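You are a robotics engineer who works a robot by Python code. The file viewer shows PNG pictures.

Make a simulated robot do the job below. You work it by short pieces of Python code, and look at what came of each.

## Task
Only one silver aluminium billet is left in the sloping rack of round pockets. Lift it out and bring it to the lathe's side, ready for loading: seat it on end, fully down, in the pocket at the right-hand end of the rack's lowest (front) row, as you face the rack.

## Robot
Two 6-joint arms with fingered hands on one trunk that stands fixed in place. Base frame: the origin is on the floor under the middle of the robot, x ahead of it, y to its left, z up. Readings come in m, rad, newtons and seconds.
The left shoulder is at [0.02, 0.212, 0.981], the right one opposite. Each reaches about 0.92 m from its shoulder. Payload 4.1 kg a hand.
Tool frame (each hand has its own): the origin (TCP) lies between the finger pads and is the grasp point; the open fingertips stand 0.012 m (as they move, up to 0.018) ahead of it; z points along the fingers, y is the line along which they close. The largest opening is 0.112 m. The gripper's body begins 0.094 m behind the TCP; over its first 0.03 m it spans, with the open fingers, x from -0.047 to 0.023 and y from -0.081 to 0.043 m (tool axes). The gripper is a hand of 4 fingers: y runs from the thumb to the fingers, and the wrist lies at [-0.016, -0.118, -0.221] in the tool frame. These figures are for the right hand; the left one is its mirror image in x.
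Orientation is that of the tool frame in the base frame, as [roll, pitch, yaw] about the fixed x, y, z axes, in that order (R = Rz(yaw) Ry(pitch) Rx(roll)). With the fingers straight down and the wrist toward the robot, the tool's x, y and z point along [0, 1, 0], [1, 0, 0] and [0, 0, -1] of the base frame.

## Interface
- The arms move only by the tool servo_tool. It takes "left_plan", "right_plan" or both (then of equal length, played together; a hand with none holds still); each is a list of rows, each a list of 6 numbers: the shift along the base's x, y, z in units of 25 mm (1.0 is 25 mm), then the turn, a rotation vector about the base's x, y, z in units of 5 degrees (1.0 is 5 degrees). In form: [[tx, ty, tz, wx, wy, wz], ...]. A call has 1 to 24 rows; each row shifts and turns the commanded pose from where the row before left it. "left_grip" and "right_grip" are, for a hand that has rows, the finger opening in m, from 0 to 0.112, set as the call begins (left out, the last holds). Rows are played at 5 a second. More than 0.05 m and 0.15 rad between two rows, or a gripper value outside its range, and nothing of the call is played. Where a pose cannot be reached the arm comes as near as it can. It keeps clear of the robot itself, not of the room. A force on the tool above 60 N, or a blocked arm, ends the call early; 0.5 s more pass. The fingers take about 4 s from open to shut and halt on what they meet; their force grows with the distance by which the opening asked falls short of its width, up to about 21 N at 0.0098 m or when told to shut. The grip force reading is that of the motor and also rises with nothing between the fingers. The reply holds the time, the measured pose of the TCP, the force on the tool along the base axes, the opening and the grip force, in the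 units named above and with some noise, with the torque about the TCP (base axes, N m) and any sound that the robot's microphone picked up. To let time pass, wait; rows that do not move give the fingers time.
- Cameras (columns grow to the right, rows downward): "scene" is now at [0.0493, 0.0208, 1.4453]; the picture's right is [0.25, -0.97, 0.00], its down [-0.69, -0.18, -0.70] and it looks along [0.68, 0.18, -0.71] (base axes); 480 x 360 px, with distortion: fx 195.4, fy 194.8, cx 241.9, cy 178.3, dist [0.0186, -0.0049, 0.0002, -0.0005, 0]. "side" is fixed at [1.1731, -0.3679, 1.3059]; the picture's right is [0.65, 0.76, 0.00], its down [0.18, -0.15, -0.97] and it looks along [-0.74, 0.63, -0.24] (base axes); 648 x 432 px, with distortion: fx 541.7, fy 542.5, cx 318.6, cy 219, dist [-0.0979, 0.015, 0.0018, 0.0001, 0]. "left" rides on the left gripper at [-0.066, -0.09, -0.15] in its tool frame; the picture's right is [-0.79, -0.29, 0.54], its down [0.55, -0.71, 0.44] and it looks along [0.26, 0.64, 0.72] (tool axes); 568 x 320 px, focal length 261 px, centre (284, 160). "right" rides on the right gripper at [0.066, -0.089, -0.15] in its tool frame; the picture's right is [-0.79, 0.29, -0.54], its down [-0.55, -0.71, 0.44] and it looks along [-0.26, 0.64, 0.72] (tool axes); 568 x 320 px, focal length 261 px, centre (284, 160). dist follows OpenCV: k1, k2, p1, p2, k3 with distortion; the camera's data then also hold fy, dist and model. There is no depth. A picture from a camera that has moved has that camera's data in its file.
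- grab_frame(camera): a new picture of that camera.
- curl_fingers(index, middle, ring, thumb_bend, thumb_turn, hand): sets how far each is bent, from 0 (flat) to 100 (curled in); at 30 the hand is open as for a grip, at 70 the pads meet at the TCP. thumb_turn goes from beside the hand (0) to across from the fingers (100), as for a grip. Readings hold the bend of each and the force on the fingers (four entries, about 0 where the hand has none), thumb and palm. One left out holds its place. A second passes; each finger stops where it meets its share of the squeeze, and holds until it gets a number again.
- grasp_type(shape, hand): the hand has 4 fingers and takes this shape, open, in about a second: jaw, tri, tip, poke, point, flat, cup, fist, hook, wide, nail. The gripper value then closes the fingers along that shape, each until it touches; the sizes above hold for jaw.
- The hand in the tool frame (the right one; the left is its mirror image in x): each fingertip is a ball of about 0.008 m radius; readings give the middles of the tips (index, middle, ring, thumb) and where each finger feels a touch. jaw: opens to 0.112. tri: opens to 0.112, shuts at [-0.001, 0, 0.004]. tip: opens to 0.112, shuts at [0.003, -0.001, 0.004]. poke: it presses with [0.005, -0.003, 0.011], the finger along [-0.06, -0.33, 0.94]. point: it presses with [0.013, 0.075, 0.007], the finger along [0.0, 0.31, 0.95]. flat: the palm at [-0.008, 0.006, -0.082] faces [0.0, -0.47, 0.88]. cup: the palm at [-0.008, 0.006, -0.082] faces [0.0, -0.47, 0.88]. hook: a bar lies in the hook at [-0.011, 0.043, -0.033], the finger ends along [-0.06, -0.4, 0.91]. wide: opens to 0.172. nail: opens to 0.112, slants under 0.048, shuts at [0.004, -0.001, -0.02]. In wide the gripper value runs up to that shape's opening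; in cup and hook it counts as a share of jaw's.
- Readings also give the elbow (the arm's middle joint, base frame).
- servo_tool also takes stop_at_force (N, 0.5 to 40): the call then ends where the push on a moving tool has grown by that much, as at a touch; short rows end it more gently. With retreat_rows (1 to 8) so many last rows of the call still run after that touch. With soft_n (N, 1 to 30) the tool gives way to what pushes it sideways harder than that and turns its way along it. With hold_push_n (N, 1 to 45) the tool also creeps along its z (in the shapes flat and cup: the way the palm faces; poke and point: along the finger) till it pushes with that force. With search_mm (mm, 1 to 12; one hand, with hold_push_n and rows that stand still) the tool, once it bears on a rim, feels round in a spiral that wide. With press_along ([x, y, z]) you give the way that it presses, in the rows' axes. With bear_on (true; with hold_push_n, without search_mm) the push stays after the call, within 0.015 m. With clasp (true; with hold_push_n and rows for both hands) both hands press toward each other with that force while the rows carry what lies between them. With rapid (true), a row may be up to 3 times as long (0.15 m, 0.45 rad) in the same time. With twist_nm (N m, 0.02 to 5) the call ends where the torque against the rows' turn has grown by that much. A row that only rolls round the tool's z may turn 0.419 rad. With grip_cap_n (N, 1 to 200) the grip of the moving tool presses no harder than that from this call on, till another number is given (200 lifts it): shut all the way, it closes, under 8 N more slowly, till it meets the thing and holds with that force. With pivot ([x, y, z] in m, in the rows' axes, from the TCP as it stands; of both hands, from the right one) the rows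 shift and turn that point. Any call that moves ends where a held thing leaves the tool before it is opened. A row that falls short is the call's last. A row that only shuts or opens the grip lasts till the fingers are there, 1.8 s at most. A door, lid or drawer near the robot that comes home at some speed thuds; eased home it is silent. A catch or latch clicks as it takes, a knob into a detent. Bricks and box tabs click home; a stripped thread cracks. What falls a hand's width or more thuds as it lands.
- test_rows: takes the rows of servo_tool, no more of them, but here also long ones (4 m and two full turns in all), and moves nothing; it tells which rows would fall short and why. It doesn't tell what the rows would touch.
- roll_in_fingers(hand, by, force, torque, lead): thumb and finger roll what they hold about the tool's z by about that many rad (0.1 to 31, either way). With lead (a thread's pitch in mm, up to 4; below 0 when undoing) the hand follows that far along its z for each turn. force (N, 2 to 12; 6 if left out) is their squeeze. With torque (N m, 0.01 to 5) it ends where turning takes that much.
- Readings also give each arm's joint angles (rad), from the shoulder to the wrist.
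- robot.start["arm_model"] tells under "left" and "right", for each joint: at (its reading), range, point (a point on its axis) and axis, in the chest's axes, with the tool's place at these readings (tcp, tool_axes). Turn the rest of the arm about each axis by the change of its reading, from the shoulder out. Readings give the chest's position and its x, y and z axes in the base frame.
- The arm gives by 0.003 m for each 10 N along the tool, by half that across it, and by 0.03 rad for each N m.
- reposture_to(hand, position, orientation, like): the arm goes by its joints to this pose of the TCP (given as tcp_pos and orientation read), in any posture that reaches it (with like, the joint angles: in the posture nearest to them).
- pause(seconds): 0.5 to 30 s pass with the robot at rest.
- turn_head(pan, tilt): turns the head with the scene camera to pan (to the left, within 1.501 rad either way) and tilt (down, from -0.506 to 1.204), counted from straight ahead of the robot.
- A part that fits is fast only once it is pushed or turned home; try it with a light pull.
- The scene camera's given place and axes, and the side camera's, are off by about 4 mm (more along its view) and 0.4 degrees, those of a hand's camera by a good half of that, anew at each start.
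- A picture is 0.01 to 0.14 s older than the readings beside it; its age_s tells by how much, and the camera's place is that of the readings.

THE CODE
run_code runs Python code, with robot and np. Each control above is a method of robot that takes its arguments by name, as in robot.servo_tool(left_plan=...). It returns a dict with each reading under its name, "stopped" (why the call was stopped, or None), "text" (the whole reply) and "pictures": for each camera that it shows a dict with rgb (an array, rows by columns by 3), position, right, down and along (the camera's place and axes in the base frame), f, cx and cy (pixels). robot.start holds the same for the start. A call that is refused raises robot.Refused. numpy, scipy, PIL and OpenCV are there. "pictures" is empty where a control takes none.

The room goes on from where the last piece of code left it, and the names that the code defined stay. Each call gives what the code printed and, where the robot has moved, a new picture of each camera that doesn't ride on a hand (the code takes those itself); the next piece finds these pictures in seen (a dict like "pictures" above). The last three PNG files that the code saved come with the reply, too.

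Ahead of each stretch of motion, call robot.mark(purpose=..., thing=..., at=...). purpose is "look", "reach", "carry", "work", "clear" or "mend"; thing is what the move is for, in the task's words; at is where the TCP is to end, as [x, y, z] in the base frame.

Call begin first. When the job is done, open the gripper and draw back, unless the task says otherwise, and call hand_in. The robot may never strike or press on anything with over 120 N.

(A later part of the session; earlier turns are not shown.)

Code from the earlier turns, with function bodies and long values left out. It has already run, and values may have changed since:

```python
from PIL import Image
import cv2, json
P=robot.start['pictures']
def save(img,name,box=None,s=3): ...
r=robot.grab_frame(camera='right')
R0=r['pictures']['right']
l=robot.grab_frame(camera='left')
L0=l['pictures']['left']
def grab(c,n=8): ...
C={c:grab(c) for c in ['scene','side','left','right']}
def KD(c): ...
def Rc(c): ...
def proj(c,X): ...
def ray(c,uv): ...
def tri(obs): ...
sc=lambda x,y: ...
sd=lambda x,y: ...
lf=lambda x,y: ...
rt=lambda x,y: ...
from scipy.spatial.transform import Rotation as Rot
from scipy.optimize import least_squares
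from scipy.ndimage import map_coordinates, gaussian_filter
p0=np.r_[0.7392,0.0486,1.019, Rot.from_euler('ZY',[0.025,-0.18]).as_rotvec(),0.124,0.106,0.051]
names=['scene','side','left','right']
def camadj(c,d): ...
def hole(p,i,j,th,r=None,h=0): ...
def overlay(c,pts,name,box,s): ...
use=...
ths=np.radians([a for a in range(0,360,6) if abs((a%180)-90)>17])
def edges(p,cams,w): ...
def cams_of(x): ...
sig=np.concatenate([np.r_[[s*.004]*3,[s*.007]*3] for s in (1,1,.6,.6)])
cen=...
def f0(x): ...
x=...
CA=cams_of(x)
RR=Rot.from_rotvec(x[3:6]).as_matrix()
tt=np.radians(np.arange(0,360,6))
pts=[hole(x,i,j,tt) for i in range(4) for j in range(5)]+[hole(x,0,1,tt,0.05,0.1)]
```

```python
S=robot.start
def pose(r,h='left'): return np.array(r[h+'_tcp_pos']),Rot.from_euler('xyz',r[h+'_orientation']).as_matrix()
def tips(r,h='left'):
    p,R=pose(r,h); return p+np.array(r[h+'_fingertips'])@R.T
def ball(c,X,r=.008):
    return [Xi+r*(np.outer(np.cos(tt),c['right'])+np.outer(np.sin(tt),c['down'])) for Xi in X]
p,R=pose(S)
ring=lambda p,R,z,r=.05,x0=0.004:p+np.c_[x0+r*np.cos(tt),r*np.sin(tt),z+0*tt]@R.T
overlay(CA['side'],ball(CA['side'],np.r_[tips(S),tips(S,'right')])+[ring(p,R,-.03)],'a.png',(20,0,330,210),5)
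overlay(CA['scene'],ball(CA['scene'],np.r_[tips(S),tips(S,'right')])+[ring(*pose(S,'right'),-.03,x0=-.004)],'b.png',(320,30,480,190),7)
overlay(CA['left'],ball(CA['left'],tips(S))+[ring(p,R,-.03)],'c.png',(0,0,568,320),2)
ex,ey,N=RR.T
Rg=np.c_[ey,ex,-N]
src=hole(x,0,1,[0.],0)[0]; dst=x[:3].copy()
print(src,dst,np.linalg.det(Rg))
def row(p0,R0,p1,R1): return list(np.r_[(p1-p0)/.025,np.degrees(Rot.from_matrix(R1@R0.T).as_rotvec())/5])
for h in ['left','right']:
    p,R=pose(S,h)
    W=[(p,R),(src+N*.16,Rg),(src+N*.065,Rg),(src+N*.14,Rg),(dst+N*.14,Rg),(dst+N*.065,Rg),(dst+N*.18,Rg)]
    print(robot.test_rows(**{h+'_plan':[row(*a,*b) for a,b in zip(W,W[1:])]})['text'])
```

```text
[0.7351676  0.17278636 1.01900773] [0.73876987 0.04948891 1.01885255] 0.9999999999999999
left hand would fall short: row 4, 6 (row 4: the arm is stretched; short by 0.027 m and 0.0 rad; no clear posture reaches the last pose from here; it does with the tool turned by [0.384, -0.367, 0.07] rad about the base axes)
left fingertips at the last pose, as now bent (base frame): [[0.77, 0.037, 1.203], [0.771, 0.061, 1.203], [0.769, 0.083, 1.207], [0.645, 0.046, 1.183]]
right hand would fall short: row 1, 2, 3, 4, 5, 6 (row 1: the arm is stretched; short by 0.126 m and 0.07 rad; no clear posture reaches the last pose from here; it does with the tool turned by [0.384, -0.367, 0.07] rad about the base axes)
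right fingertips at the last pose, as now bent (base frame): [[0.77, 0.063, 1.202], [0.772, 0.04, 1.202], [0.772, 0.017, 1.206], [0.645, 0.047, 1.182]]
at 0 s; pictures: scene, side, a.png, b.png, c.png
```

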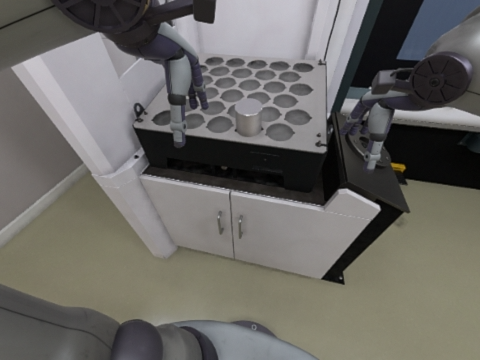

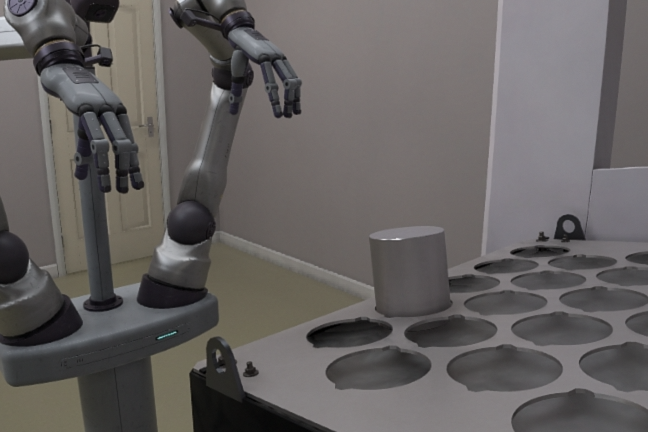

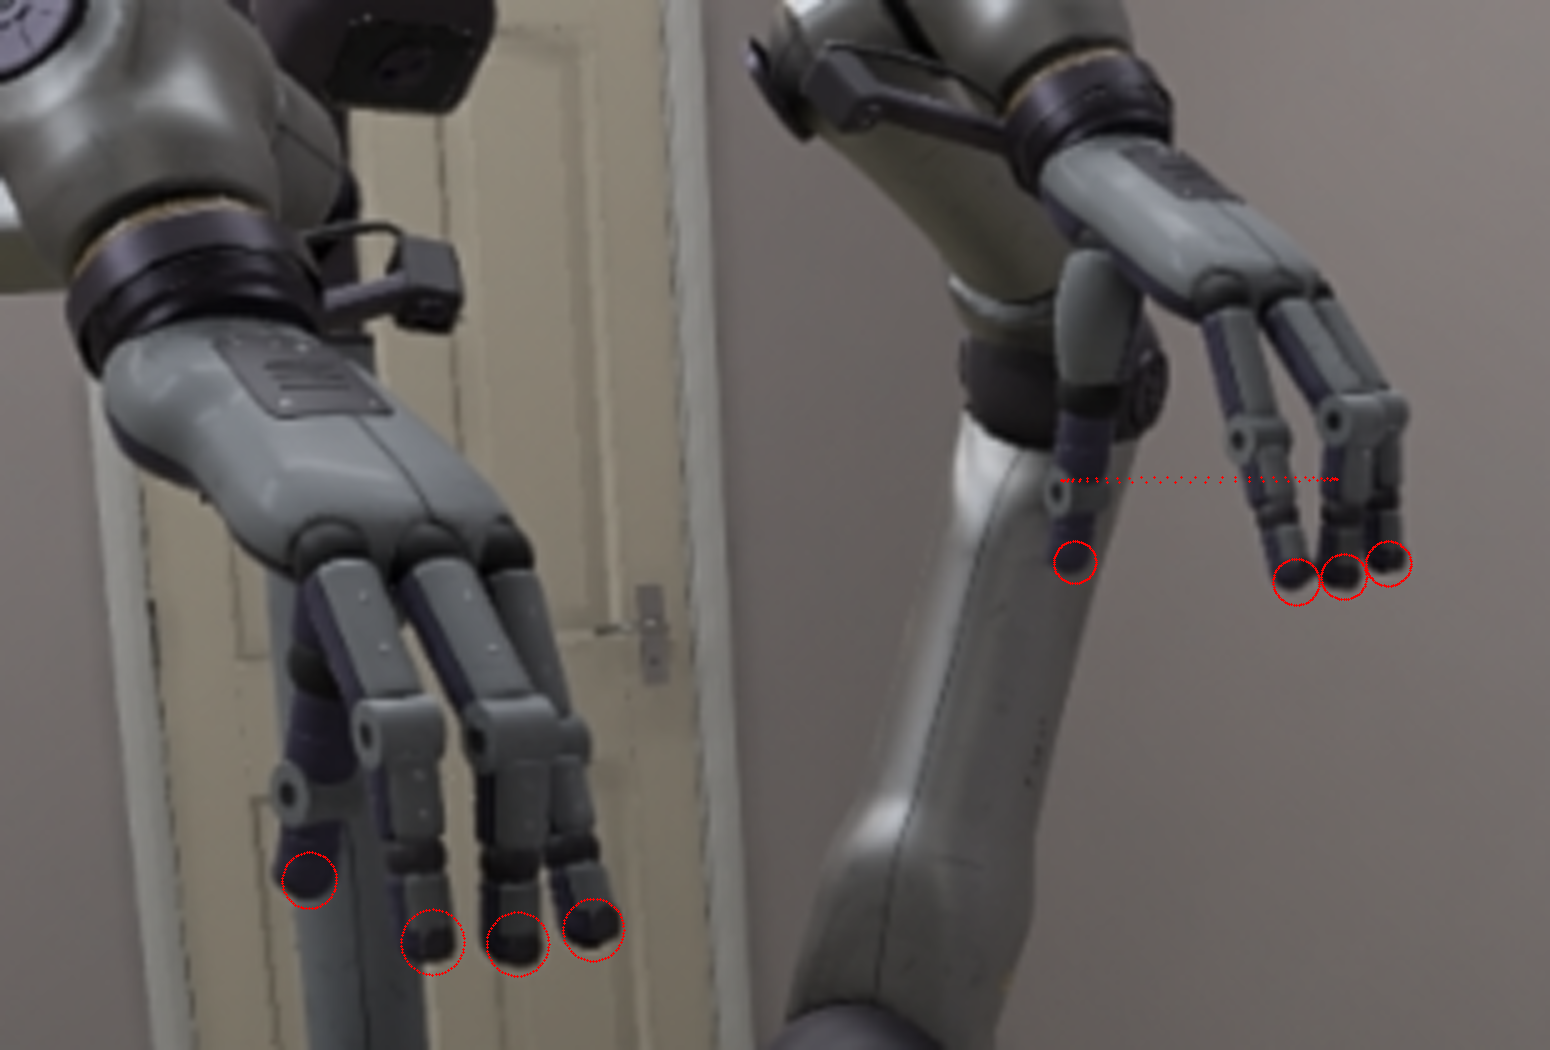

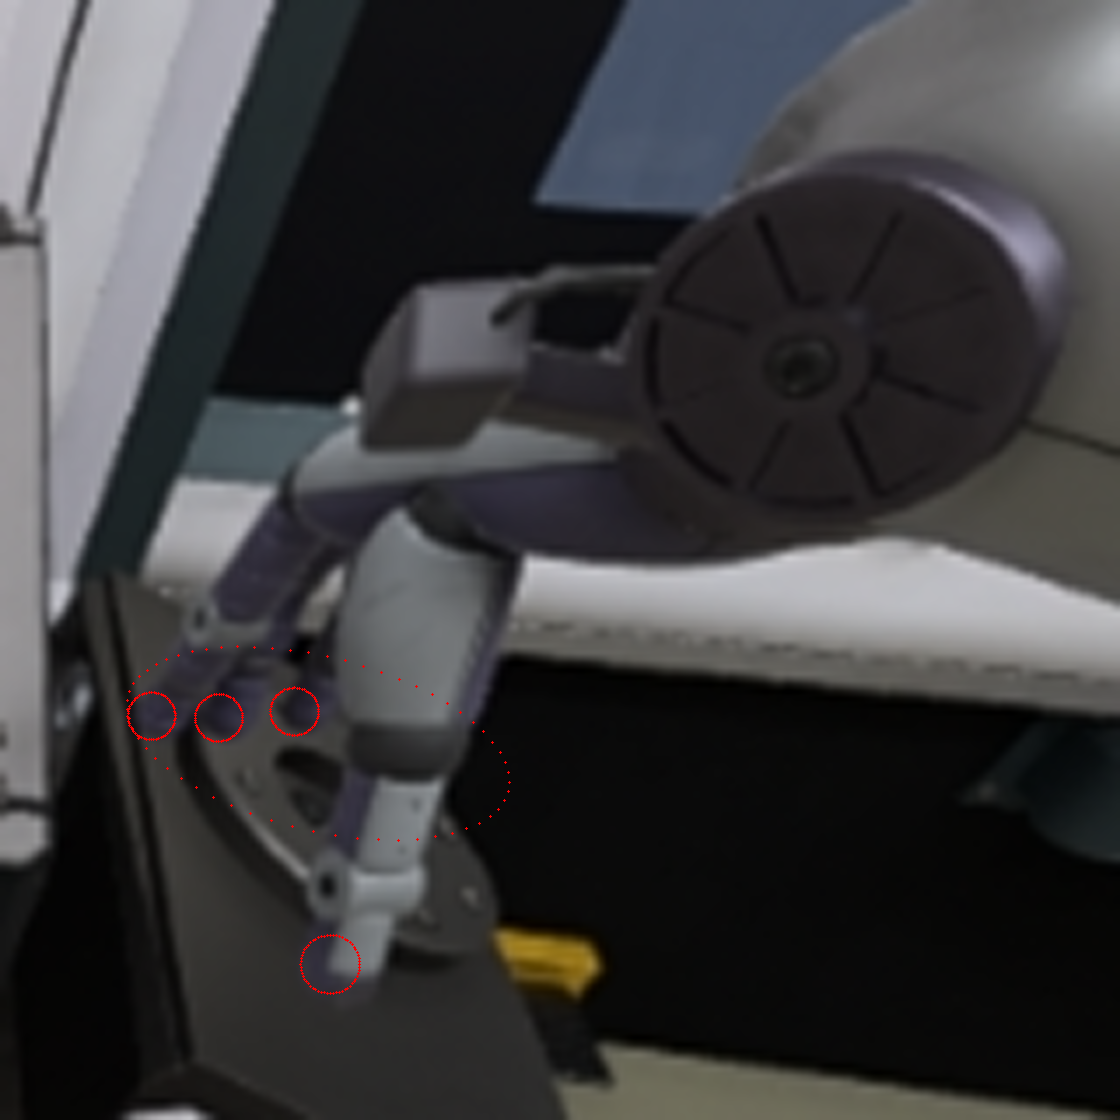

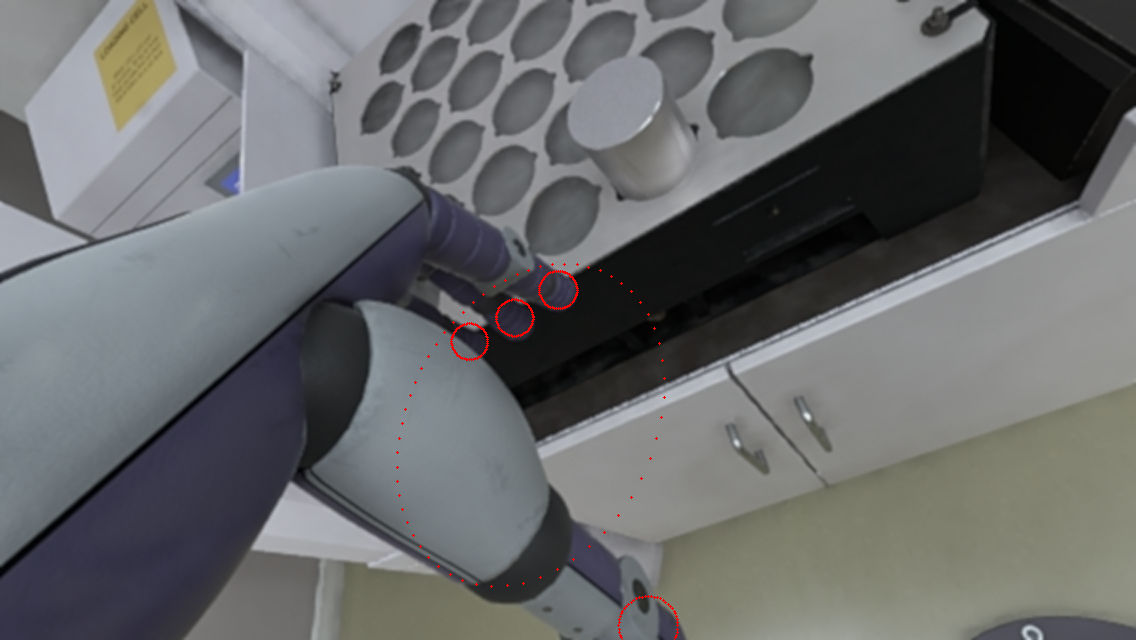

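```python
CH=np.array(S['chest position'])
def fk(q,h='left',full=False):
    m=S['arm_model'][h]; R=np.eye(3); t=np.zeros(3); pts=[];axs=[]
    for i in range(7):
        a=np.array(m['axis'][i]); pt=np.array(m['point'][i]); pts.append(R@pt+t+CH); axs.append(R@a)
        if np.linalg.norm(a)<.5: continue
        Ri=Rot.from_rotvec(a/np.linalg.norm(a)*(q[i]-m['at'][i])).as_matrix()
        t=R@(pt-Ri@pt)+t; R=R@Ri
    o=(R@np.array(m['tcp'])+t+CH, R@np.array(m['tool_axes']).T)
    return o+(np.array(pts),np.array(axs)) if full else o
idx=[0,1,3,4,5,6]
def ik(p,R,q0=None,h='left'):
    m=S['arm_model'][h]; q0=np.array(m['at'] if q0 is None else q0); rg=np.array(m['range'])[idx]
    def f(v):
        q=np.zeros(7);q[idx]=v; a,b=fk(q,h); return np.r_[a-p,.3*Rot.from_matrix(b@R.T).as_rotvec()]
    s=least_squares(f,np.clip(q0[idx],rg[:,0]+1e-3,rg[:,1]-1e-3),bounds=(rg[:,0],rg[:,1])); q=np.zeros(7);q[idx]=s.x
    return q,np.linalg.norm(s.fun)
np.set_printoptions(precision=4,suppress=True,linewidth=150)
def Rgr(yaw,tilt=0): return Rot.from_rotvec(N*np.radians(yaw)).as_matrix()@Rg@Rot.from_rotvec([-np.radians(tilt),0,0]).as_matrix()
print(Rgr(0,10))
for tilt in (0,5,10):
  for yaw in (10,0,-10,-20,-30,-40):
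    o=[]
    for P_ in (src+N*.13,dst+N*.075,dst+N*.11,dst+N*.13):
        q,e=ik(P_,Rgr(yaw,tilt)); o.append((round(q[3],2),round(e,4)))
    print(tilt,yaw,[(float(a),float(b)) for a,b in o],q.round(2))
```

```text
[[-0.0292  0.9397  0.3408]
 [ 0.9996  0.027   0.0111]
 [ 0.0013  0.341  -0.9401]]
0 10 [(0.83, 0.0), (0.8, 0.0), (0.49, 0.0), (0.39, 0.0052)] [-0.56  1.04  0.    0.39 -0.81  1.22  0.71]
0 0 [(0.8, 0.0), (0.85, 0.0), (0.61, 0.0), (0.37, 0.0025)] [-0.54  1.02  0.    0.37 -0.7   1.18  0.49]
0 -10 [(0.7, 0.0), (0.82, 0.0), (0.57, 0.0), (0.35, 0.003)] [-0.51  1.01  0.    0.35 -0.57  1.15  0.27]
0 -20 [(0.46, 0.0), (0.71, 0.0), (0.32, 0.0008), (0.32, 0.0066)] [-0.49  1.    0.    0.32 -0.44  1.15  0.04]
0 -30 [(0.27, 0.0073), (0.46, 0.0), (0.29, 0.0074), (0.3, 0.0131)] [-0.46  0.99  0.    0.3  -0.3   1.17 -0.18]
0 -40 [(0.24, 0.0184), (0.26, 0.0076), (0.27, 0.0165), (0.27, 0.0221)] [-0.44  0.99  0.    0.27 -0.18  1.2  -0.39]
5 10 [(1.09, 0.0), (1.07, 0.0), (0.93, 0.0), (0.82, 0.0)] [-0.56  0.87  0.    0.82 -0.98  1.01  0.96]
5 0 [(1.07, 0.0), (1.11, 0.0), (0.98, 0.0), (0.88, 0.0)] [-0.53  0.82  0.    0.88 -0.88  0.89  0.77]
5 -10 [(0.99, 0.0), (1.09, 0.0), (0.95, 0.0), (0.85, 0.0)] [-0.51  0.8   0.    0.85 -0.72  0.83  0.5 ]
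5 -20 [(0.84, 0.0), (1.0, 0.0), (0.85, 0.0), (0.74, 0.0)] [-0.48  0.82  0.    0.74 -0.51  0.86  0.17]
5 -30 [(0.59, 0.0), (0.83, 0.0), (0.66, 0.0), (0.49, 0.0)] [-0.45  0.9   0.    0.49 -0.29  1.   -0.16]
5 -40 [(0.22, 0.0059), (0.57, 0.0), (0.25, 0.0024), (0.26, 0.0079)] [-0.42  0.99  0.    0.26 -0.13  1.16 -0.42]
10 10 [(1.29, 0.0), (1.25, 0.0), (1.15, 0.0), (1.07, 0.0)] [-0.55  0.78  0.    1.07 -1.18  0.88  1.19]
10 0 [(1.28, 0.0), (1.3, 0.0), (1.2, 0.0), (1.13, 0.0)] [-0.52  0.73  0.    1.13 -1.1   0.73  1.01]
10 -10 [(1.21, 0.0), (1.3, 0.0), (1.19, 0.0), (1.12, 0.0)] [-0.49  0.71  0.    1.12 -0.92  0.63  0.72]
10 -20 [(1.04, 0.0), (1.22, 0.0), (1.1, 0.0), (1.02, 0.0)] [-0.47  0.72  0.    1.02 -0.63  0.62  0.32]
10 -30 [(0.83, 0.0), (1.04, 0.0), (0.92, 0.0), (0.84, 0.0)] [-0.44  0.76  0.    0.84 -0.32  0.72 -0.11]
10 -40 [(0.53, 0.0), (0.81, 0.0), (0.67, 0.0), (0.56, 0.0)] [-0.4   0.85  0.    0.56 -0.08  0.93 -0.44]
at 0 s; pictures: none, as the robot has not moved
```

```python
p,R=pose(S)
s5=lambda x,y:(20+(x+.5)/5-.5,(y+.5)/5-.5)
for nm,obs in {'idx PIP pin':[('side',s5(1238,440)),('left',lf(515,243)),('scene',sc(505,280))],
 'idx DIP':[('side',s5(1278,513)),('left',lf(535,275))],
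 'idx tip':[('side',s5(1294,572)),('left',lf(558,291))],
 'thumb IP pin':[('side',s5(1056,492)),('left',lf(640,590)),('scene',sc(388,517))],
 'thumb MCP':[('side',s5(1090,397)),('scene',sc(340,355)),('left',lf(520,550))]}.items():
    X,e=tri([(CA[n],uv) for n,uv in obs]); print(nm,(X-p)@R,e)
for tilt in (5,6):
    G=Rgr(-2,tilt)
    W=[(p,R),(src+N*.14,G),(src+N*.075,G),(src+N*.14,G),(dst+N*.14,G),(dst+N*.075,G),(dst+N*.15,G)]
    print(robot.test_rows(left_plan=[row(*a,*b) for a,b in zip(W,W[1:])])['text'])
```

```text
idx PIP pin [-0.0211  0.0448 -0.0434] [array([-0.1,  0.4]), array([ 0.6, -0.1]), array([-0.3, -0.6])]
idx DIP [-0.0128  0.055  -0.0186] [array([-0.3,  0.4]), array([-1. , -0.4])]
idx tip [-0.0118  0.0611  0.0015] [array([-0.4,  0.4]), array([-1.1, -0.4])]
thumb IP pin [-0.0124 -0.0609 -0.0244] [array([-0.4,  0.3]), array([-0.8, -0.5]), array([-0.2, -0.3])]
thumb MCP [-0.0049 -0.0508 -0.0592] [array([-1. ,  0.3]), array([-0.6,  0.6]), array([-3.8, -4.5])]
every row is in reach
left fingertips at the last pose, as now bent (base frame): [[0.774, 0.035, 1.178], [0.775, 0.058, 1.179], [0.774, 0.081, 1.183], [0.651, 0.048, 1.148]]
every row is in reach
left fingertips at the last pose, as now bent (base frame): [[0.774, 0.035, 1.18], [0.775, 0.058, 1.18], [0.774, 0.081, 1.184], [0.651, 0.048, 1.147]]
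at 0 s; pictures: scene, side
```

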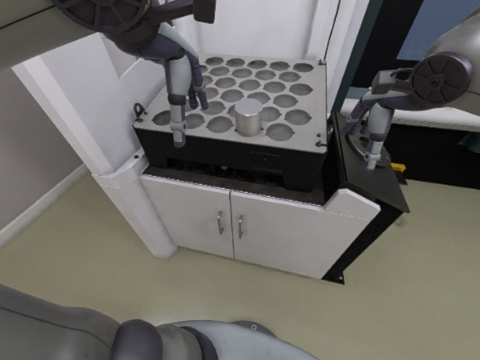

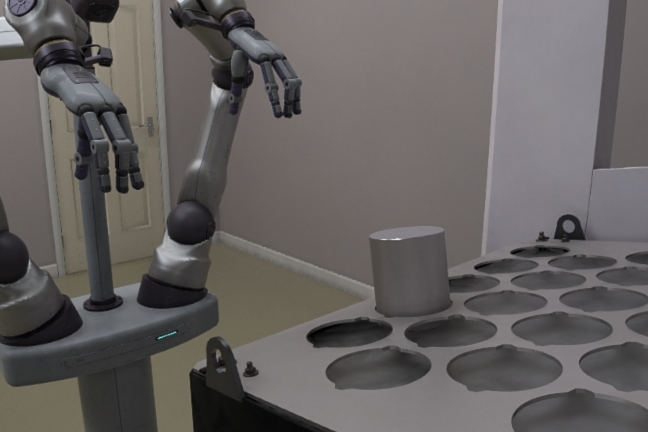

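```python
def Rside(yaw):
    z=np.cos(np.radians(yaw))*ex+np.sin(np.radians(yaw))*ey; xx=-N
    return np.c_[xx,np.cross(z,xx),z]
for yaw in (10,0,-10,-20,-30,-40,-50,-60,-70):
    G=Rside(yaw); print('yaw',yaw)
    q=None
    for P_ in (src+N*.075-G[:,2]*.09,src+N*.068,src+N*.13,dst+N*.13,dst+N*.068,dst+N*.08-G[:,2]*.11):
        q,e=ik(P_,G,q); f=fk(q,full=True); print('   ',q.round(2),round(e,4),'elbow',f[2][3].round(2),'wrist',f[2][5].round(2))
```

```text
yaw 10
    [-0.52  1.62  0.    0.03 -1.86  1.65  3.  ] 0.1551 elbow [0.34 0.02 0.99] wrist [ 0.58 -0.1   1.12]
    [-0.41  1.59  0.    0.03 -1.85  1.41  3.  ] 0.1082 elbow [0.36 0.06 0.99] wrist [ 0.61 -0.04  1.11]
    [-0.44  1.52  0.    0.03 -1.87  1.42  3.  ] 0.0929 elbow [0.36 0.05 1.02] wrist [ 0.6  -0.04  1.16]
    [-0.59  1.59  0.    0.03 -1.89  1.49  3.  ] 0.0602 elbow [0.33 0.   1.01] wrist [ 0.55 -0.14  1.15]
    [-0.56  1.66  0.    0.03 -1.87  1.49  3.  ] 0.0813 elbow [0.33 0.   0.98] wrist [ 0.57 -0.14  1.1 ]
    [-0.7   1.7   0.    0.03 -1.87  1.75  3.  ] 0.1176 elbow [ 0.3  -0.04  0.98] wrist [ 0.51 -0.21  1.1 ]
yaw 0
    [-0.48  0.82  0.    1.75  0.99 -1.63  0.89] 0.0 elbow [0.28 0.16 1.24] wrist [0.42 0.05 1.02]
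    [-0.41  0.94  0.    1.37  0.94 -1.44  0.7 ] 0.0 elbow [0.31 0.16 1.2 ] wrist [0.51 0.05 1.03]
    [-0.45  0.83  0.    1.37  0.98 -1.4   0.59] 0.0 elbow [0.29 0.17 1.24] wrist [0.5  0.05 1.09]
    [-0.62  1.03  0.    1.05  1.1  -1.46  0.41] 0.0 elbow [0.3  0.08 1.2 ] wrist [ 0.5  -0.08  1.09]
    [-0.58  1.13  0.    1.05  1.06 -1.48  0.52] 0.0 elbow [0.31 0.07 1.16] wrist [ 0.52 -0.08  1.03]
    [-0.69  0.98  0.    1.52  1.15 -1.7   0.77] 0.0 elbow [0.27 0.08 1.22] wrist [ 0.4  -0.08  1.02]
yaw -10
    [-0.41  0.74  0.    1.92  0.78 -1.55  0.98] 0.0 elbow [0.27 0.19 1.25] wrist [0.4  0.1  1.02]
    [-0.36  0.86  0.    1.54  0.77 -1.35  0.81] 0.0 elbow [0.31 0.18 1.22] wrist [0.49 0.09 1.03]
    [-0.41  0.75  0.    1.53  0.83 -1.28  0.7 ] 0.0 elbow [0.28 0.19 1.25] wrist [0.48 0.09 1.09]
    [-0.59  0.93  0.    1.27  0.98 -1.35  0.54] 0.0 elbow [0.29 0.11 1.22] wrist [ 0.49 -0.04  1.09]
    [-0.55  1.04  0.    1.27  0.93 -1.38  0.65] 0.0 elbow [0.31 0.1  1.19] wrist [ 0.5  -0.04  1.03]
    [-0.64  0.88  0.    1.75  0.99 -1.61  0.88] 0.0 elbow [0.27 0.11 1.24] wrist [ 0.39 -0.02  1.02]
yaw -20
    [-0.31  0.66  0.    2.04  0.54 -1.47  1.05] 0.0 elbow [0.27 0.23 1.26] wrist [0.4  0.16 1.02]
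    [-0.31  0.8   0.    1.67  0.57 -1.27  0.92] 0.0 elbow [0.3  0.21 1.23] wrist [0.48 0.13 1.03]
    [-0.35  0.68  0.    1.65  0.64 -1.17  0.81] 0.0 elbow [0.26 0.22 1.26] wrist [0.47 0.13 1.09]
    [-0.55  0.84  0.    1.44  0.83 -1.23  0.66] 0.0 elbow [0.28 0.14 1.24] wrist [0.48 0.01 1.09]
    [-0.51  0.96  0.    1.44  0.77 -1.29  0.77] 0.0 elbow [0.3  0.13 1.21] wrist [0.49 0.01 1.03]
    [-0.56  0.79  0.    1.93  0.78 -1.54  0.97] 0.0 elbow [0.26 0.15 1.26] wrist [0.38 0.04 1.02]
yaw -30
    [-0.18  0.61  0.    2.11  0.27 -1.37  1.13] 0.0 elbow [0.26 0.27 1.26] wrist [0.4  0.22 1.02]
    [-0.24  0.75  0.    1.76  0.34 -1.19  1.03] 0.0 elbow [0.29 0.23 1.24] wrist [0.48 0.17 1.03]
    [-0.29  0.63  0.    1.74  0.42 -1.07  0.94] 0.0 elbow [0.26 0.24 1.27] wrist [0.47 0.17 1.09]
    [-0.5   0.78  0.    1.56  0.64 -1.12  0.78] 0.0 elbow [0.27 0.17 1.25] wrist [0.47 0.05 1.09]
    [-0.45  0.89  0.    1.58  0.57 -1.21  0.89] 0.0 elbow [0.3  0.15 1.22] wrist [0.48 0.05 1.03]
    [-0.45  0.71  0.    2.05  0.52 -1.45  1.04] 0.0 elbow [0.26 0.19 1.26] wrist [0.39 0.1  1.02]
yaw -40
    [-0.05  0.57  0.    2.11 -0.03 -1.26  1.22] 0.0 elbow [0.25 0.3  1.26] wrist [0.41 0.27 1.02]
    [-0.16  0.72  0.    1.81  0.08 -1.11  1.16] 0.0 elbow [0.29 0.26 1.24] wrist [0.48 0.22 1.03]
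    [-0.21  0.59  0.    1.79  0.15 -0.98  1.1 ] 0.0 elbow [0.25 0.26 1.27] wrist [0.47 0.22 1.09]
    [-0.43  0.72  0.    1.65  0.41 -1.01  0.92] 0.0 elbow [0.27 0.19 1.26] wrist [0.48 0.09 1.09]
    [-0.39  0.84  0.    1.67  0.33 -1.12  1.01] 0.0 elbow [0.3  0.18 1.23] wrist [0.49 0.09 1.03]
    [-0.32  0.65  0.    2.1   0.24 -1.34  1.11] 0.0 elbow [0.26 0.23 1.27] wrist [0.4  0.16 1.02]
yaw -50
    [ 0.08  0.56  0.    2.05 -0.36 -1.16  1.36] 0.0 elbow [0.25 0.33 1.25] wrist [0.43 0.33 1.03]
    [-0.07  0.7   0.    1.82 -0.2  -1.05  1.3 ] 0.0 elbow [0.29 0.28 1.23] wrist [0.49 0.26 1.03]
    [-0.12  0.58  0.    1.81 -0.16 -0.91  1.3 ] 0.0 elbow [0.25 0.29 1.26] wrist [0.48 0.26 1.09]
    [-0.36  0.69  0.    1.7   0.14 -0.92  1.09] 0.0 elbow [0.27 0.21 1.26] wrist [0.49 0.14 1.09]
    [-0.31  0.81  0.    1.72  0.07 -1.05  1.14] 0.0 elbow [0.3  0.21 1.23] wrist [0.5  0.14 1.03]
    [-0.18  0.61  0.    2.09 -0.07 -1.22  1.22] 0.0 elbow [0.26 0.27 1.26] wrist [0.42 0.22 1.03]
yaw -60
    [ 0.19  0.59  0.    1.93 -0.69 -1.09  1.56] 0.0 elbow [0.25 0.35 1.24] wrist [0.46 0.38 1.03]
    [ 0.02  0.71  0.    1.77 -0.51 -1.    1.48] 0.0 elbow [0.29 0.31 1.22] wrist [0.51 0.3  1.03]
    [-0.02  0.59  0.    1.77 -0.5  -0.88  1.52] 0.0 elbow [0.26 0.31 1.25] wrist [0.5  0.3  1.09]
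    [-0.27  0.68  0.    1.71 -0.18 -0.85  1.3 ] 0.0 elbow [0.27 0.24 1.26] wrist [0.51 0.18 1.09]
    [-0.23  0.79  0.    1.72 -0.22 -0.98  1.3 ] 0.0 elbow [0.3  0.23 1.22] wrist [0.52 0.18 1.03]
    [-0.05  0.61  0.    2.01 -0.4  -1.11  1.37] 0.0 elbow [0.26 0.3  1.25] wrist [0.46 0.27 1.04]
yaw -70
    [ 0.28  0.66  0.    1.74 -1.03 -1.07  1.8 ] 0.0 elbow [0.27 0.37 1.21] wrist [0.5  0.42 1.04]
    [ 0.1   0.74  0.    1.68 -0.84 -0.99  1.7 ] 0.0 elbow [0.29 0.32 1.21] wrist [0.54 0.33 1.04]
    [ 0.07  0.63  0.    1.68 -0.86 -0.9   1.77] 0.0 elbow [0.27 0.32 1.24] wrist [0.53 0.33 1.1 ]
    [-0.18  0.69  0.    1.68 -0.53 -0.83  1.54] 0.0 elbow [0.28 0.26 1.25] wrist [0.53 0.21 1.1 ]
    [-0.14  0.8   0.    1.68 -0.54 -0.94  1.5 ] 0.0 elbow [0.31 0.25 1.21] wrist [0.54 0.21 1.04]
    [ 0.06  0.65  0.    1.86 -0.75 -1.04  1.59] 0.0 elbow [0.27 0.32 1.23] wrist [0.5  0.31 1.04]
at 0 s; pictures: none, as the robot has not moved
```

```python
def onplane(c,uv,h=0):
    d=ray(c,uv)[0]; t=((dst+N*h-c['position'])@N)/(d@N); return c['position']+t*d
rk=lambda X:(np.asarray(X)-dst)@RR
for uv in [sc(90,528),sc(700,602),sc(1220,680),sc(1243,660)]: X=onplane(CA['scene'],uv); print(X,rk(X))
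q0=np.array(S['left_joint angles'])
for yaw,hh,back in [(-35,.10,.12),(-35,.13,.12)]:
    G=Rside(yaw); pre=src+N*hh-G[:,2]*back
    q1,e=ik(pre,G,[-.18,.61,0,2.1,.27,-1.37,1.13]); print(pre,q1,e)
    for s_ in np.linspace(0,1,11):
        a,b,pts,_=fk(q0+(q1-q0)*s_,full=True)
        box=np.array([[xx,yy,zz] for xx in(-.026,.052) for yy in (-.102,.102) for zz in(-.142,.012)])@b.T+a
        print(round(s_,1),a,'z',b[:,2].round(2),'wrist',pts[5].round(2),'maxx',box[:,0].max().round(3),'minz',box[:,2].min().round(3),'miny',box[:,1].min().round(3))
```

```text
[0.6372 0.6347 1.0048] [-0.0857  0.5879  0.    ]
[0.6585 0.202  1.0058] [-0.0769  0.1548  0.    ]
[ 0.661  -0.1185  1.0042] [-0.0839 -0.1657  0.    ]
[ 0.68   -0.1312  1.0074] [-0.065 -0.179 -0.   ]
[0.6191 0.2382 1.1006] [-0.1023  0.4781  0.      2.2152  0.1046 -1.3096  1.174 ] 5.512039796004407e-13
0.0 [0.341  0.1918 1.2611] z [-0.  0. -1.] wrist [0.22 0.19 1.48] maxx 0.446 minz 1.249 miny 0.148
0.1 [0.3834 0.1346 1.2327] z [ 0.02 -0.14 -0.99] wrist [0.26 0.17 1.45] maxx 0.487 minz 1.213 miny 0.098
0.2 [0.4204 0.0841 1.2064] z [ 0.03 -0.31 -0.95] wrist [0.3  0.16 1.41] maxx 0.523 minz 1.177 miny 0.052
0.3 [0.4547 0.044  1.1849] z [ 0.04 -0.48 -0.87] wrist [0.33 0.16 1.37] maxx 0.557 minz 1.146 miny 0.013
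0.4 [0.489 0.018 1.169] z [ 0.08 -0.64 -0.76] wrist [0.35 0.17 1.32] maxx 0.592 minz 1.121 miny -0.015
0.5 [0.5242 0.0092 1.1578] z [ 0.14 -0.77 -0.62] wrist [0.38 0.18 1.27] maxx 0.627 minz 1.102 miny -0.029
0.6 [0.5596 0.0202 1.1491] z [ 0.25 -0.86 -0.45] wrist [0.39 0.19 1.22] maxx 0.662 minz 1.088 miny -0.026
0.7 [0.5919 0.0515 1.1402] z [ 0.39 -0.88 -0.28] wrist [0.4  0.21 1.18] maxx 0.691 minz 1.077 miny -0.005
0.8 [0.6161 0.1015 1.1293] z [ 0.55 -0.83 -0.12] wrist [0.4  0.22 1.13] maxx 0.709 minz 1.067 miny 0.033
0.9 [0.6266 0.166  1.1157] z [ 0.7  -0.72  0.02] wrist [0.39 0.24 1.08] maxx 0.712 minz 1.051 miny 0.085
1.0 [0.6191 0.2382 1.1006] z [ 0.82 -0.55  0.14] wrist [0.38 0.26 1.04] maxx 0.693 minz 1.019 miny 0.146
[0.614  0.238  1.1302] [-0.1326  0.4013  0.      2.2033  0.1392 -1.2233  1.1478] 6.809413224471628e-12
0.0 [0.341  0.1918 1.2611] z [-0.  0. -1.] wrist [0.22 0.19 1.48] maxx 0.446 minz 1.249 miny 0.148
0.1 [0.3803 0.1368 1.2343] z [ 0.02 -0.15 -0.99] wrist [0.26 0.17 1.45] maxx 0.484 minz 1.214 miny 0.1
0.2 [0.4148 0.088  1.2106] z [ 0.03 -0.31 -0.95] wrist [0.29 0.17 1.41] maxx 0.518 minz 1.181 miny 0.056
0.3 [0.447  0.0489 1.1923] z [ 0.04 -0.48 -0.87] wrist [0.32 0.17 1.37] maxx 0.55 minz 1.153 miny 0.018
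0.4 [0.4796 0.0233 1.1799] z [ 0.08 -0.64 -0.76] wrist [0.34 0.17 1.33] maxx 0.582 minz 1.131 miny -0.009
0.5 [0.5138 0.0144 1.1724] z [ 0.14 -0.77 -0.62] wrist [0.36 0.18 1.29] maxx 0.617 minz 1.116 miny -0.024
0.6 [0.5486 0.0244 1.1673] z [ 0.25 -0.86 -0.45] wrist [0.38 0.19 1.24] maxx 0.651 minz 1.106 miny -0.022
0.7 [0.581  0.0545 1.162 ] z [ 0.39 -0.88 -0.28] wrist [0.39 0.21 1.2 ] maxx 0.68 minz 1.099 miny -0.002
0.8 [0.6062 0.103  1.1543] z [ 0.54 -0.83 -0.12] wrist [0.39 0.23 1.15] maxx 0.699 minz 1.091 miny 0.034
0.9 [0.6187 0.1663 1.1434] z [ 0.7  -0.72  0.02] wrist [0.38 0.24 1.11] maxx 0.704 minz 1.078 miny 0.085
1.0 [0.614  0.238  1.1302] z [ 0.82 -0.55  0.14] wrist [0.37 0.26 1.07] maxx 0.688 minz 1.049 miny 0.146
at 0 s; pictures: none, as the robot has not moved
```

```python
def show(q1):
    for s_ in np.linspace(0,1,6):
        a,b,pts,_=fk(q0+(q1-q0)*s_,full=True)
        box=np.array([[xx,yy,zz] for xx in(-.026,.052) for yy in (-.102,.102) for zz in(-.142,.012)])@b.T+a
        print('  ',round(s_,1),a,'z',b[:,2].round(2),'wrist',pts[5].round(2),'maxx',box[:,0].max().round(3),'minz',box[:,2].min().round(3),'miny',box[:,1].min().round(3))
G=Rside(-40)
for P_,yaw,pit,rol in [((.53,.25,1.18),-45,25,20),((.54,.26,1.17),-50,20,0),((.50,.25,1.19),-45,30,20),((.50,.25,1.19),-50,25,10)]:
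    Gm=Rside(yaw)@Rot.from_euler('YZ',[pit,rol],degrees=True).as_matrix()
    Gm2=Rside(yaw)@Rot.from_euler('YZ',[pit,-rol],degrees=True).as_matrix()
    ang=lambda A,B:np.degrees(Rot.from_matrix(A@B.T).magnitude())
    if ang(Gm2,R)<ang(Gm,R): Gm=Gm2
    q1,e=ik(np.array(P_),Gm,[-.18,.4,0,2.1,.27,-.8,1.13]); print(P_,yaw,pit,q1,e,ang(R,Gm),ang(Gm,G),ang(R,G)); show(q1)
```

```text
(0.53, 0.25, 1.18) -45 25 [-0.0844 -0.0359  0.      2.2921 -0.0958 -0.6558  0.7346] 1.9792359070163754e-10 73.10358610662367 32.96381550192088 102.1475738856233
   0.0 [0.341  0.1918 1.2611] z [-0.  0. -1.] wrist [0.22 0.19 1.48] maxx 0.446 minz 1.249 miny 0.148
   0.2 [0.3936 0.1432 1.2189] z [ 0.04 -0.21 -0.98] wrist [0.27 0.2  1.43] maxx 0.497 minz 1.193 miny 0.111
   0.4 [0.4384 0.1142 1.1913] z [ 0.11 -0.44 -0.89] wrist [0.3  0.23 1.37] maxx 0.543 minz 1.146 miny 0.084
   0.6 [0.4807 0.1175 1.1802] z [ 0.25 -0.63 -0.73] wrist [0.31 0.26 1.3 ] maxx 0.586 minz 1.114 miny 0.079
   0.8 [0.5164 0.1629 1.1794] z [ 0.47 -0.71 -0.52] wrist [0.31 0.29 1.24] maxx 0.616 minz 1.097 miny 0.106
   1.0 [0.53 0.25 1.18] z [ 0.72 -0.62 -0.31] wrist [0.29 0.33 1.18] maxx 0.613 minz 1.088 miny 0.17
(0.54, 0.26, 1.17) -50 20 [-0.0432 -0.0191  0.      2.2347 -0.1494 -0.4937  1.091 ] 6.54145851643884e-09 80.2550706300486 22.337905624709816 102.1475738856233
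   0.0 [0.341  0.1918 1.2611] z [-0.  0. -1.] wrist [0.22 0.19 1.48] maxx 0.446 minz 1.249 miny 0.148
   0.2 [0.395  0.1502 1.2197] z [ 0.04 -0.23 -0.97] wrist [0.27 0.2  1.43] maxx 0.5 minz 1.195 miny 0.11
   0.4 [0.4422 0.1273 1.1904] z [ 0.1  -0.47 -0.88] wrist [0.3  0.23 1.37] maxx 0.547 minz 1.151 miny 0.085
   0.6 [0.4863 0.1336 1.1757] z [ 0.23 -0.67 -0.7 ] wrist [0.32 0.26 1.31] maxx 0.591 minz 1.123 miny 0.082
   0.8 [0.5232 0.1777 1.1713] z [ 0.43 -0.77 -0.47] wrist [0.32 0.3  1.25] maxx 0.623 minz 1.109 miny 0.112
   1.0 [0.54 0.26 1.17] z [ 0.67 -0.7  -0.23] wrist [0.3  0.34 1.19] maxx 0.625 minz 1.104 miny 0.177
(0.5, 0.25, 1.19) -45 30 [-0.1509 -0.1555  0.      2.2654  0.0996 -0.4463  0.523 ] 1.2196456294339886e-12 68.3007014030049 36.97767467159283 102.1475738856233
   0.0 [0.341  0.1918 1.2611] z [-0.  0. -1.] wrist [0.22 0.19 1.48] maxx 0.446 minz 1.249 miny 0.148
   0.2 [0.3777 0.1473 1.2198] z [ 0.01 -0.21 -0.98] wrist [0.26 0.21 1.43] maxx 0.48 minz 1.197 miny 0.118
   0.4 [0.4107 0.1189 1.1963] z [ 0.07 -0.44 -0.9 ] wrist [0.28 0.23 1.38] maxx 0.517 minz 1.154 miny 0.087
   0.6 [0.4467 0.1204 1.19  ] z [ 0.2  -0.63 -0.75] wrist [0.29 0.27 1.32] maxx 0.554 minz 1.126 miny 0.087
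   0.8 [0.4821 0.1635 1.1917] z [ 0.43 -0.7  -0.57] wrist [0.28 0.3  1.26] maxx 0.583 minz 1.111 miny 0.11
   1.0 [0.5  0.25 1.19] z [ 0.71 -0.59 -0.39] wrist [0.26 0.32 1.21] maxx 0.582 minz 1.099 miny 0.17
(0.5, 0.25, 1.19) -50 25 [-0.1    -0.1486  0.      2.2893 -0.1017 -0.4387  0.8691] 9.709467352110395e-16 73.28420882186008 29.414407640715194 102.1475738856233
   0.0 [0.341  0.1918 1.2611] z [-0.  0. -1.] wrist [0.22 0.19 1.48] maxx 0.446 minz 1.249 miny 0.148
   0.2 [0.3848 0.1546 1.2214] z [ 0.03 -0.21 -0.98] wrist [0.26 0.21 1.43] maxx 0.489 minz 1.197 miny 0.118
   0.4 [0.422  0.1328 1.1959] z [ 0.1  -0.44 -0.89] wrist [0.28 0.24 1.38] maxx 0.525 minz 1.155 miny 0.097
   0.6 [0.4569 0.1367 1.186 ] z [ 0.22 -0.64 -0.74] wrist [0.29 0.27 1.32] maxx 0.56 minz 1.127 miny 0.093
   0.8 [0.4869 0.1753 1.1866] z [ 0.42 -0.73 -0.53] wrist [0.29 0.3  1.26] maxx 0.585 minz 1.114 miny 0.115
   1.0 [0.5  0.25 1.19] z [ 0.67 -0.67 -0.32] wrist [0.26 0.34 1.21] maxx 0.584 minz 1.109 miny 0.17
at 0 s; pictures: none, as the robot has not moved
```

```python
G=Rside(-40)
grasp=src+N*.069+G[:,2]*.006-ex*.0005
Pm=np.array([.55,.285,1.15]); Gm=Rside(-45)@Rot.from_euler('YZ',[18,0],degrees=True).as_matrix()
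q1,e=ik(Pm,Gm,[-.18,.4,0,2.1,.27,-.8,1.13]); print(q1,e); show(q1)
def rep(r):
    print('stopped',r['stopped'],'t',r['t'])
    for k in r:
        if k.startswith('left_'): print(' ',k,r[k])
robot.mark(purpose='reach',thing='silver aluminium billet',at=grasp.tolist())
r=robot.grasp_type(shape='wide',hand='left'); rep(r)
r=robot.reposture_to(hand='left',position=Pm.tolist(),orientation=Rot.from_matrix(Gm).as_euler('xyz').tolist(),like=q1.tolist()); rep(r)
L1=grab('left',4); save(L1['rgb'],'a.png',None,2)
```

```text
[ 0.0103  0.0367  0.      2.263  -0.1039 -0.6304  1.0838] 4.72246553390747e-11
   0.0 [0.341  0.1918 1.2611] z [-0.  0. -1.] wrist [0.22 0.19 1.48] maxx 0.446 minz 1.249 miny 0.148
   0.2 [0.3998 0.145  1.2151] z [ 0.03 -0.24 -0.97] wrist [0.27 0.2  1.43] maxx 0.504 minz 1.19 miny 0.106
   0.4 [0.4514 0.1208 1.182 ] z [ 0.1  -0.5  -0.86] wrist [0.31 0.23 1.36] maxx 0.556 minz 1.142 miny 0.078
   0.6 [0.4997 0.1317 1.1643] z [ 0.25 -0.7  -0.67] wrist [0.33 0.27 1.29] maxx 0.604 minz 1.11 miny 0.079
   0.8 [0.5384 0.1872 1.1563] z [ 0.47 -0.77 -0.43] wrist [0.33 0.31 1.22] maxx 0.636 minz 1.094 miny 0.118
   1.0 [0.55  0.285 1.15 ] z [ 0.74 -0.65 -0.19] wrist [0.31 0.35 1.16] maxx 0.629 minz 1.085 miny 0.197
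stopped None t 0.9
  left_tcp_pos [0.3425, 0.1931, 1.2614]
  left_orientation [-3.14, -0.001, 1.745]
  left_ft_force [-0.6, 0.2, 0.4]
  left_ft_torque [0.0, 0.06, 0.0]
  left_finger_gap 0.1696
  left_grasp_force 0.2
  left_shape wide
  left_bend [13.0, 16.0, 14.0, 0.0, 100.0]
  left_finger forces [0.0, 0.1, 0.0, 0.1, 0.0, 0.0]
  left_fingertips [[-0.0151, 0.0923, -0.0191], [0.011, 0.0899, -0.0151], [0.0368, 0.0898, -0.0187], [-0.0001, -0.0924, -0.0175]]
  left_joint angles [-0.925, -0.098, 0.0, 1.637, -0.771, 1.536, 0.983]
  left_elbow [0.0188, 0.3404, 1.333]
stopped None t 4.1
  left_tcp_pos [0.5512, 0.2861, 1.1499]
  left_orientation [2.562, 1.341, 1.824]
  left_ft_force [0.5, 0.0, -0.6]
  left_ft_torque [-0.02, 0.01, -0.03]
  left_finger_gap 0.1709
  left_grasp_force 0.0
  left_shape wide
  left_bend [12.0, 14.0, 11.0, 0.0, 100.0]
  left_finger forces [0.0, 0.1, 0.1, 0.0, 0.0, 0.0]
  left_fingertips [[-0.0145, 0.0932, -0.0185], [0.0111, 0.093, -0.0183], [0.0373, 0.0938, -0.022], [-0.0003, -0.0929, -0.0185]]
  left_joint angles [0.012, 0.035, 0.0, 2.264, -0.11, -0.63, 1.087]
  left_elbow [0.0711, 0.3399, 1.329]
at 4 s; pictures: scene, side, a.png
```

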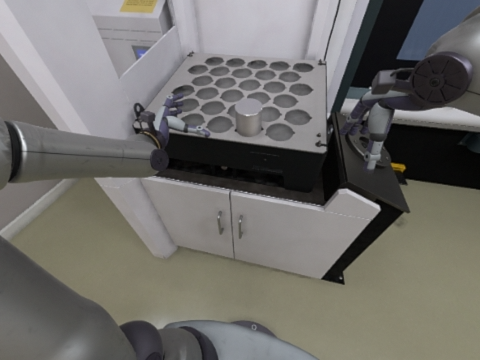

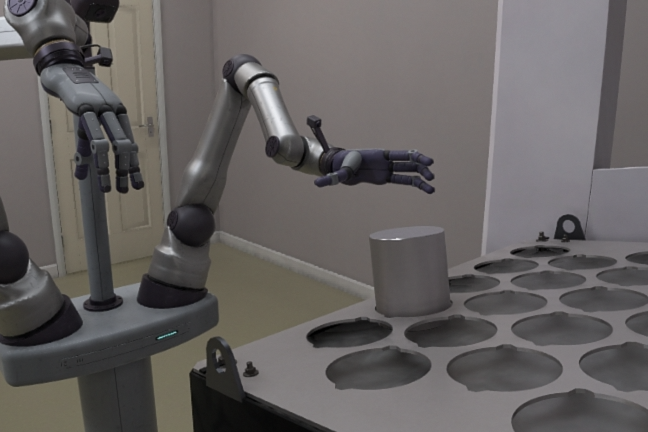

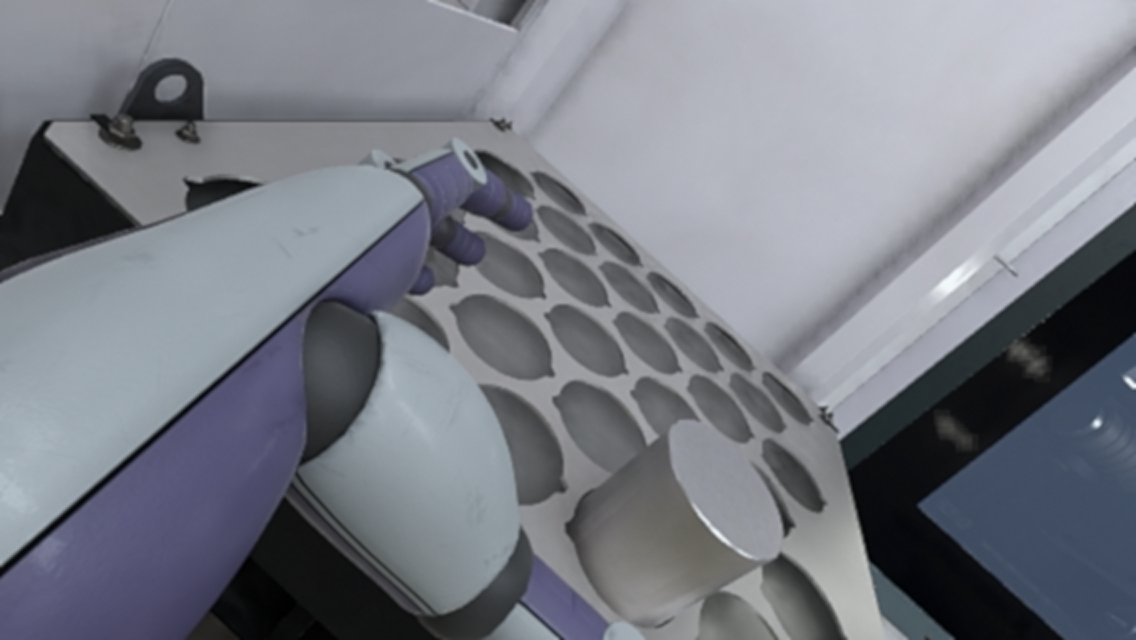

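```python
def rows_from(poses): return [row(*a,*b) for a,b in zip(poses,poses[1:])]
def slerp(A,B,s): return Rot.from_rotvec(Rot.from_matrix(B@A.T).as_rotvec()*s).as_matrix()@A
cp,cR=pose(r)
pre=src+N*.071-G[:,2]*.05
ctrl=pre-G[:,2]*.08
n=12; poses=[(cp,cR)]
for k in range(1,n+1):
    s_=k/n; s_=.5*s_+.5*(3*s_**2-2*s_**3)
    poses.append(((1-s_)**2*cp+2*s_*(1-s_)*ctrl+s_**2*pre, slerp(cR,G,min(1,s_*1.1))))
pl=rows_from(poses); t_=robot.test_rows(left_plan=pl)['text']; print(t_)
assert 'every row' in t_
r=robot.servo_tool(left_plan=pl,left_grip=.135); rep(r); print(pre, np.degrees(Rot.from_matrix(pose(r)[1]@G.T).as_rotvec()))
L2=grab('left',4)
pts=[hole(x,i,j,tt) for i in range(2) for j in range(3)]+[hole(x,0,1,tt,0.05,0.1)]
overlay(L2,pts+ball(L2,tips(r)),'a.png',(0,0,568,320),2)
S2=camadj(grab('side',4),x[15:21]); overlay(S2,ball(S2,tips(r)),'b.png',(280,170,540,370),4)
H2=camadj(grab('scene',4),x[9:15]); overlay(H2,ball(H2,tips(r)),'c.png',(150,70,330,200),6)
```

```text
every row is in reach
left fingertips at the last pose, as now bent (base frame): [[0.722, 0.287, 1.105], [0.728, 0.288, 1.08], [0.73, 0.29, 1.054], [0.612, 0.14, 1.07]]
stopped None t 7.0
  left_tcp_pos [0.6832, 0.203, 1.0819]
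  left_orientation [0.671, 1.397, 0.001]
  left_ft_force [-1.0, -0.2, 0.4]
  left_ft_torque [-0.01, 0.03, 0.01]
  left_finger_gap 0.1353
  left_grasp_force 0.1
  left_shape wide
  left_bend [25.0, 24.0, 23.0, 0.0, 100.0]
  left_finger forces [0.0, 0.0, 0.0, 0.1, 0.0, 0.1]
  left_fingertips [[-0.0131, 0.0742, -0.0029], [0.011, 0.0762, -0.0013], [0.035, 0.0753, -0.006], [-0.0003, -0.0761, -0.0056]]
  left_joint angles [-0.105, 0.632, 0.0, 1.991, 0.021, -1.208, 1.199]
  left_elbow [0.2667, 0.2833, 1.2506]
[0.6843 0.2034 1.0824] [-0.3402 -0.0277 -0.085 ]
at 7 s; pictures: scene, side, a.png, b.png, c.png
```

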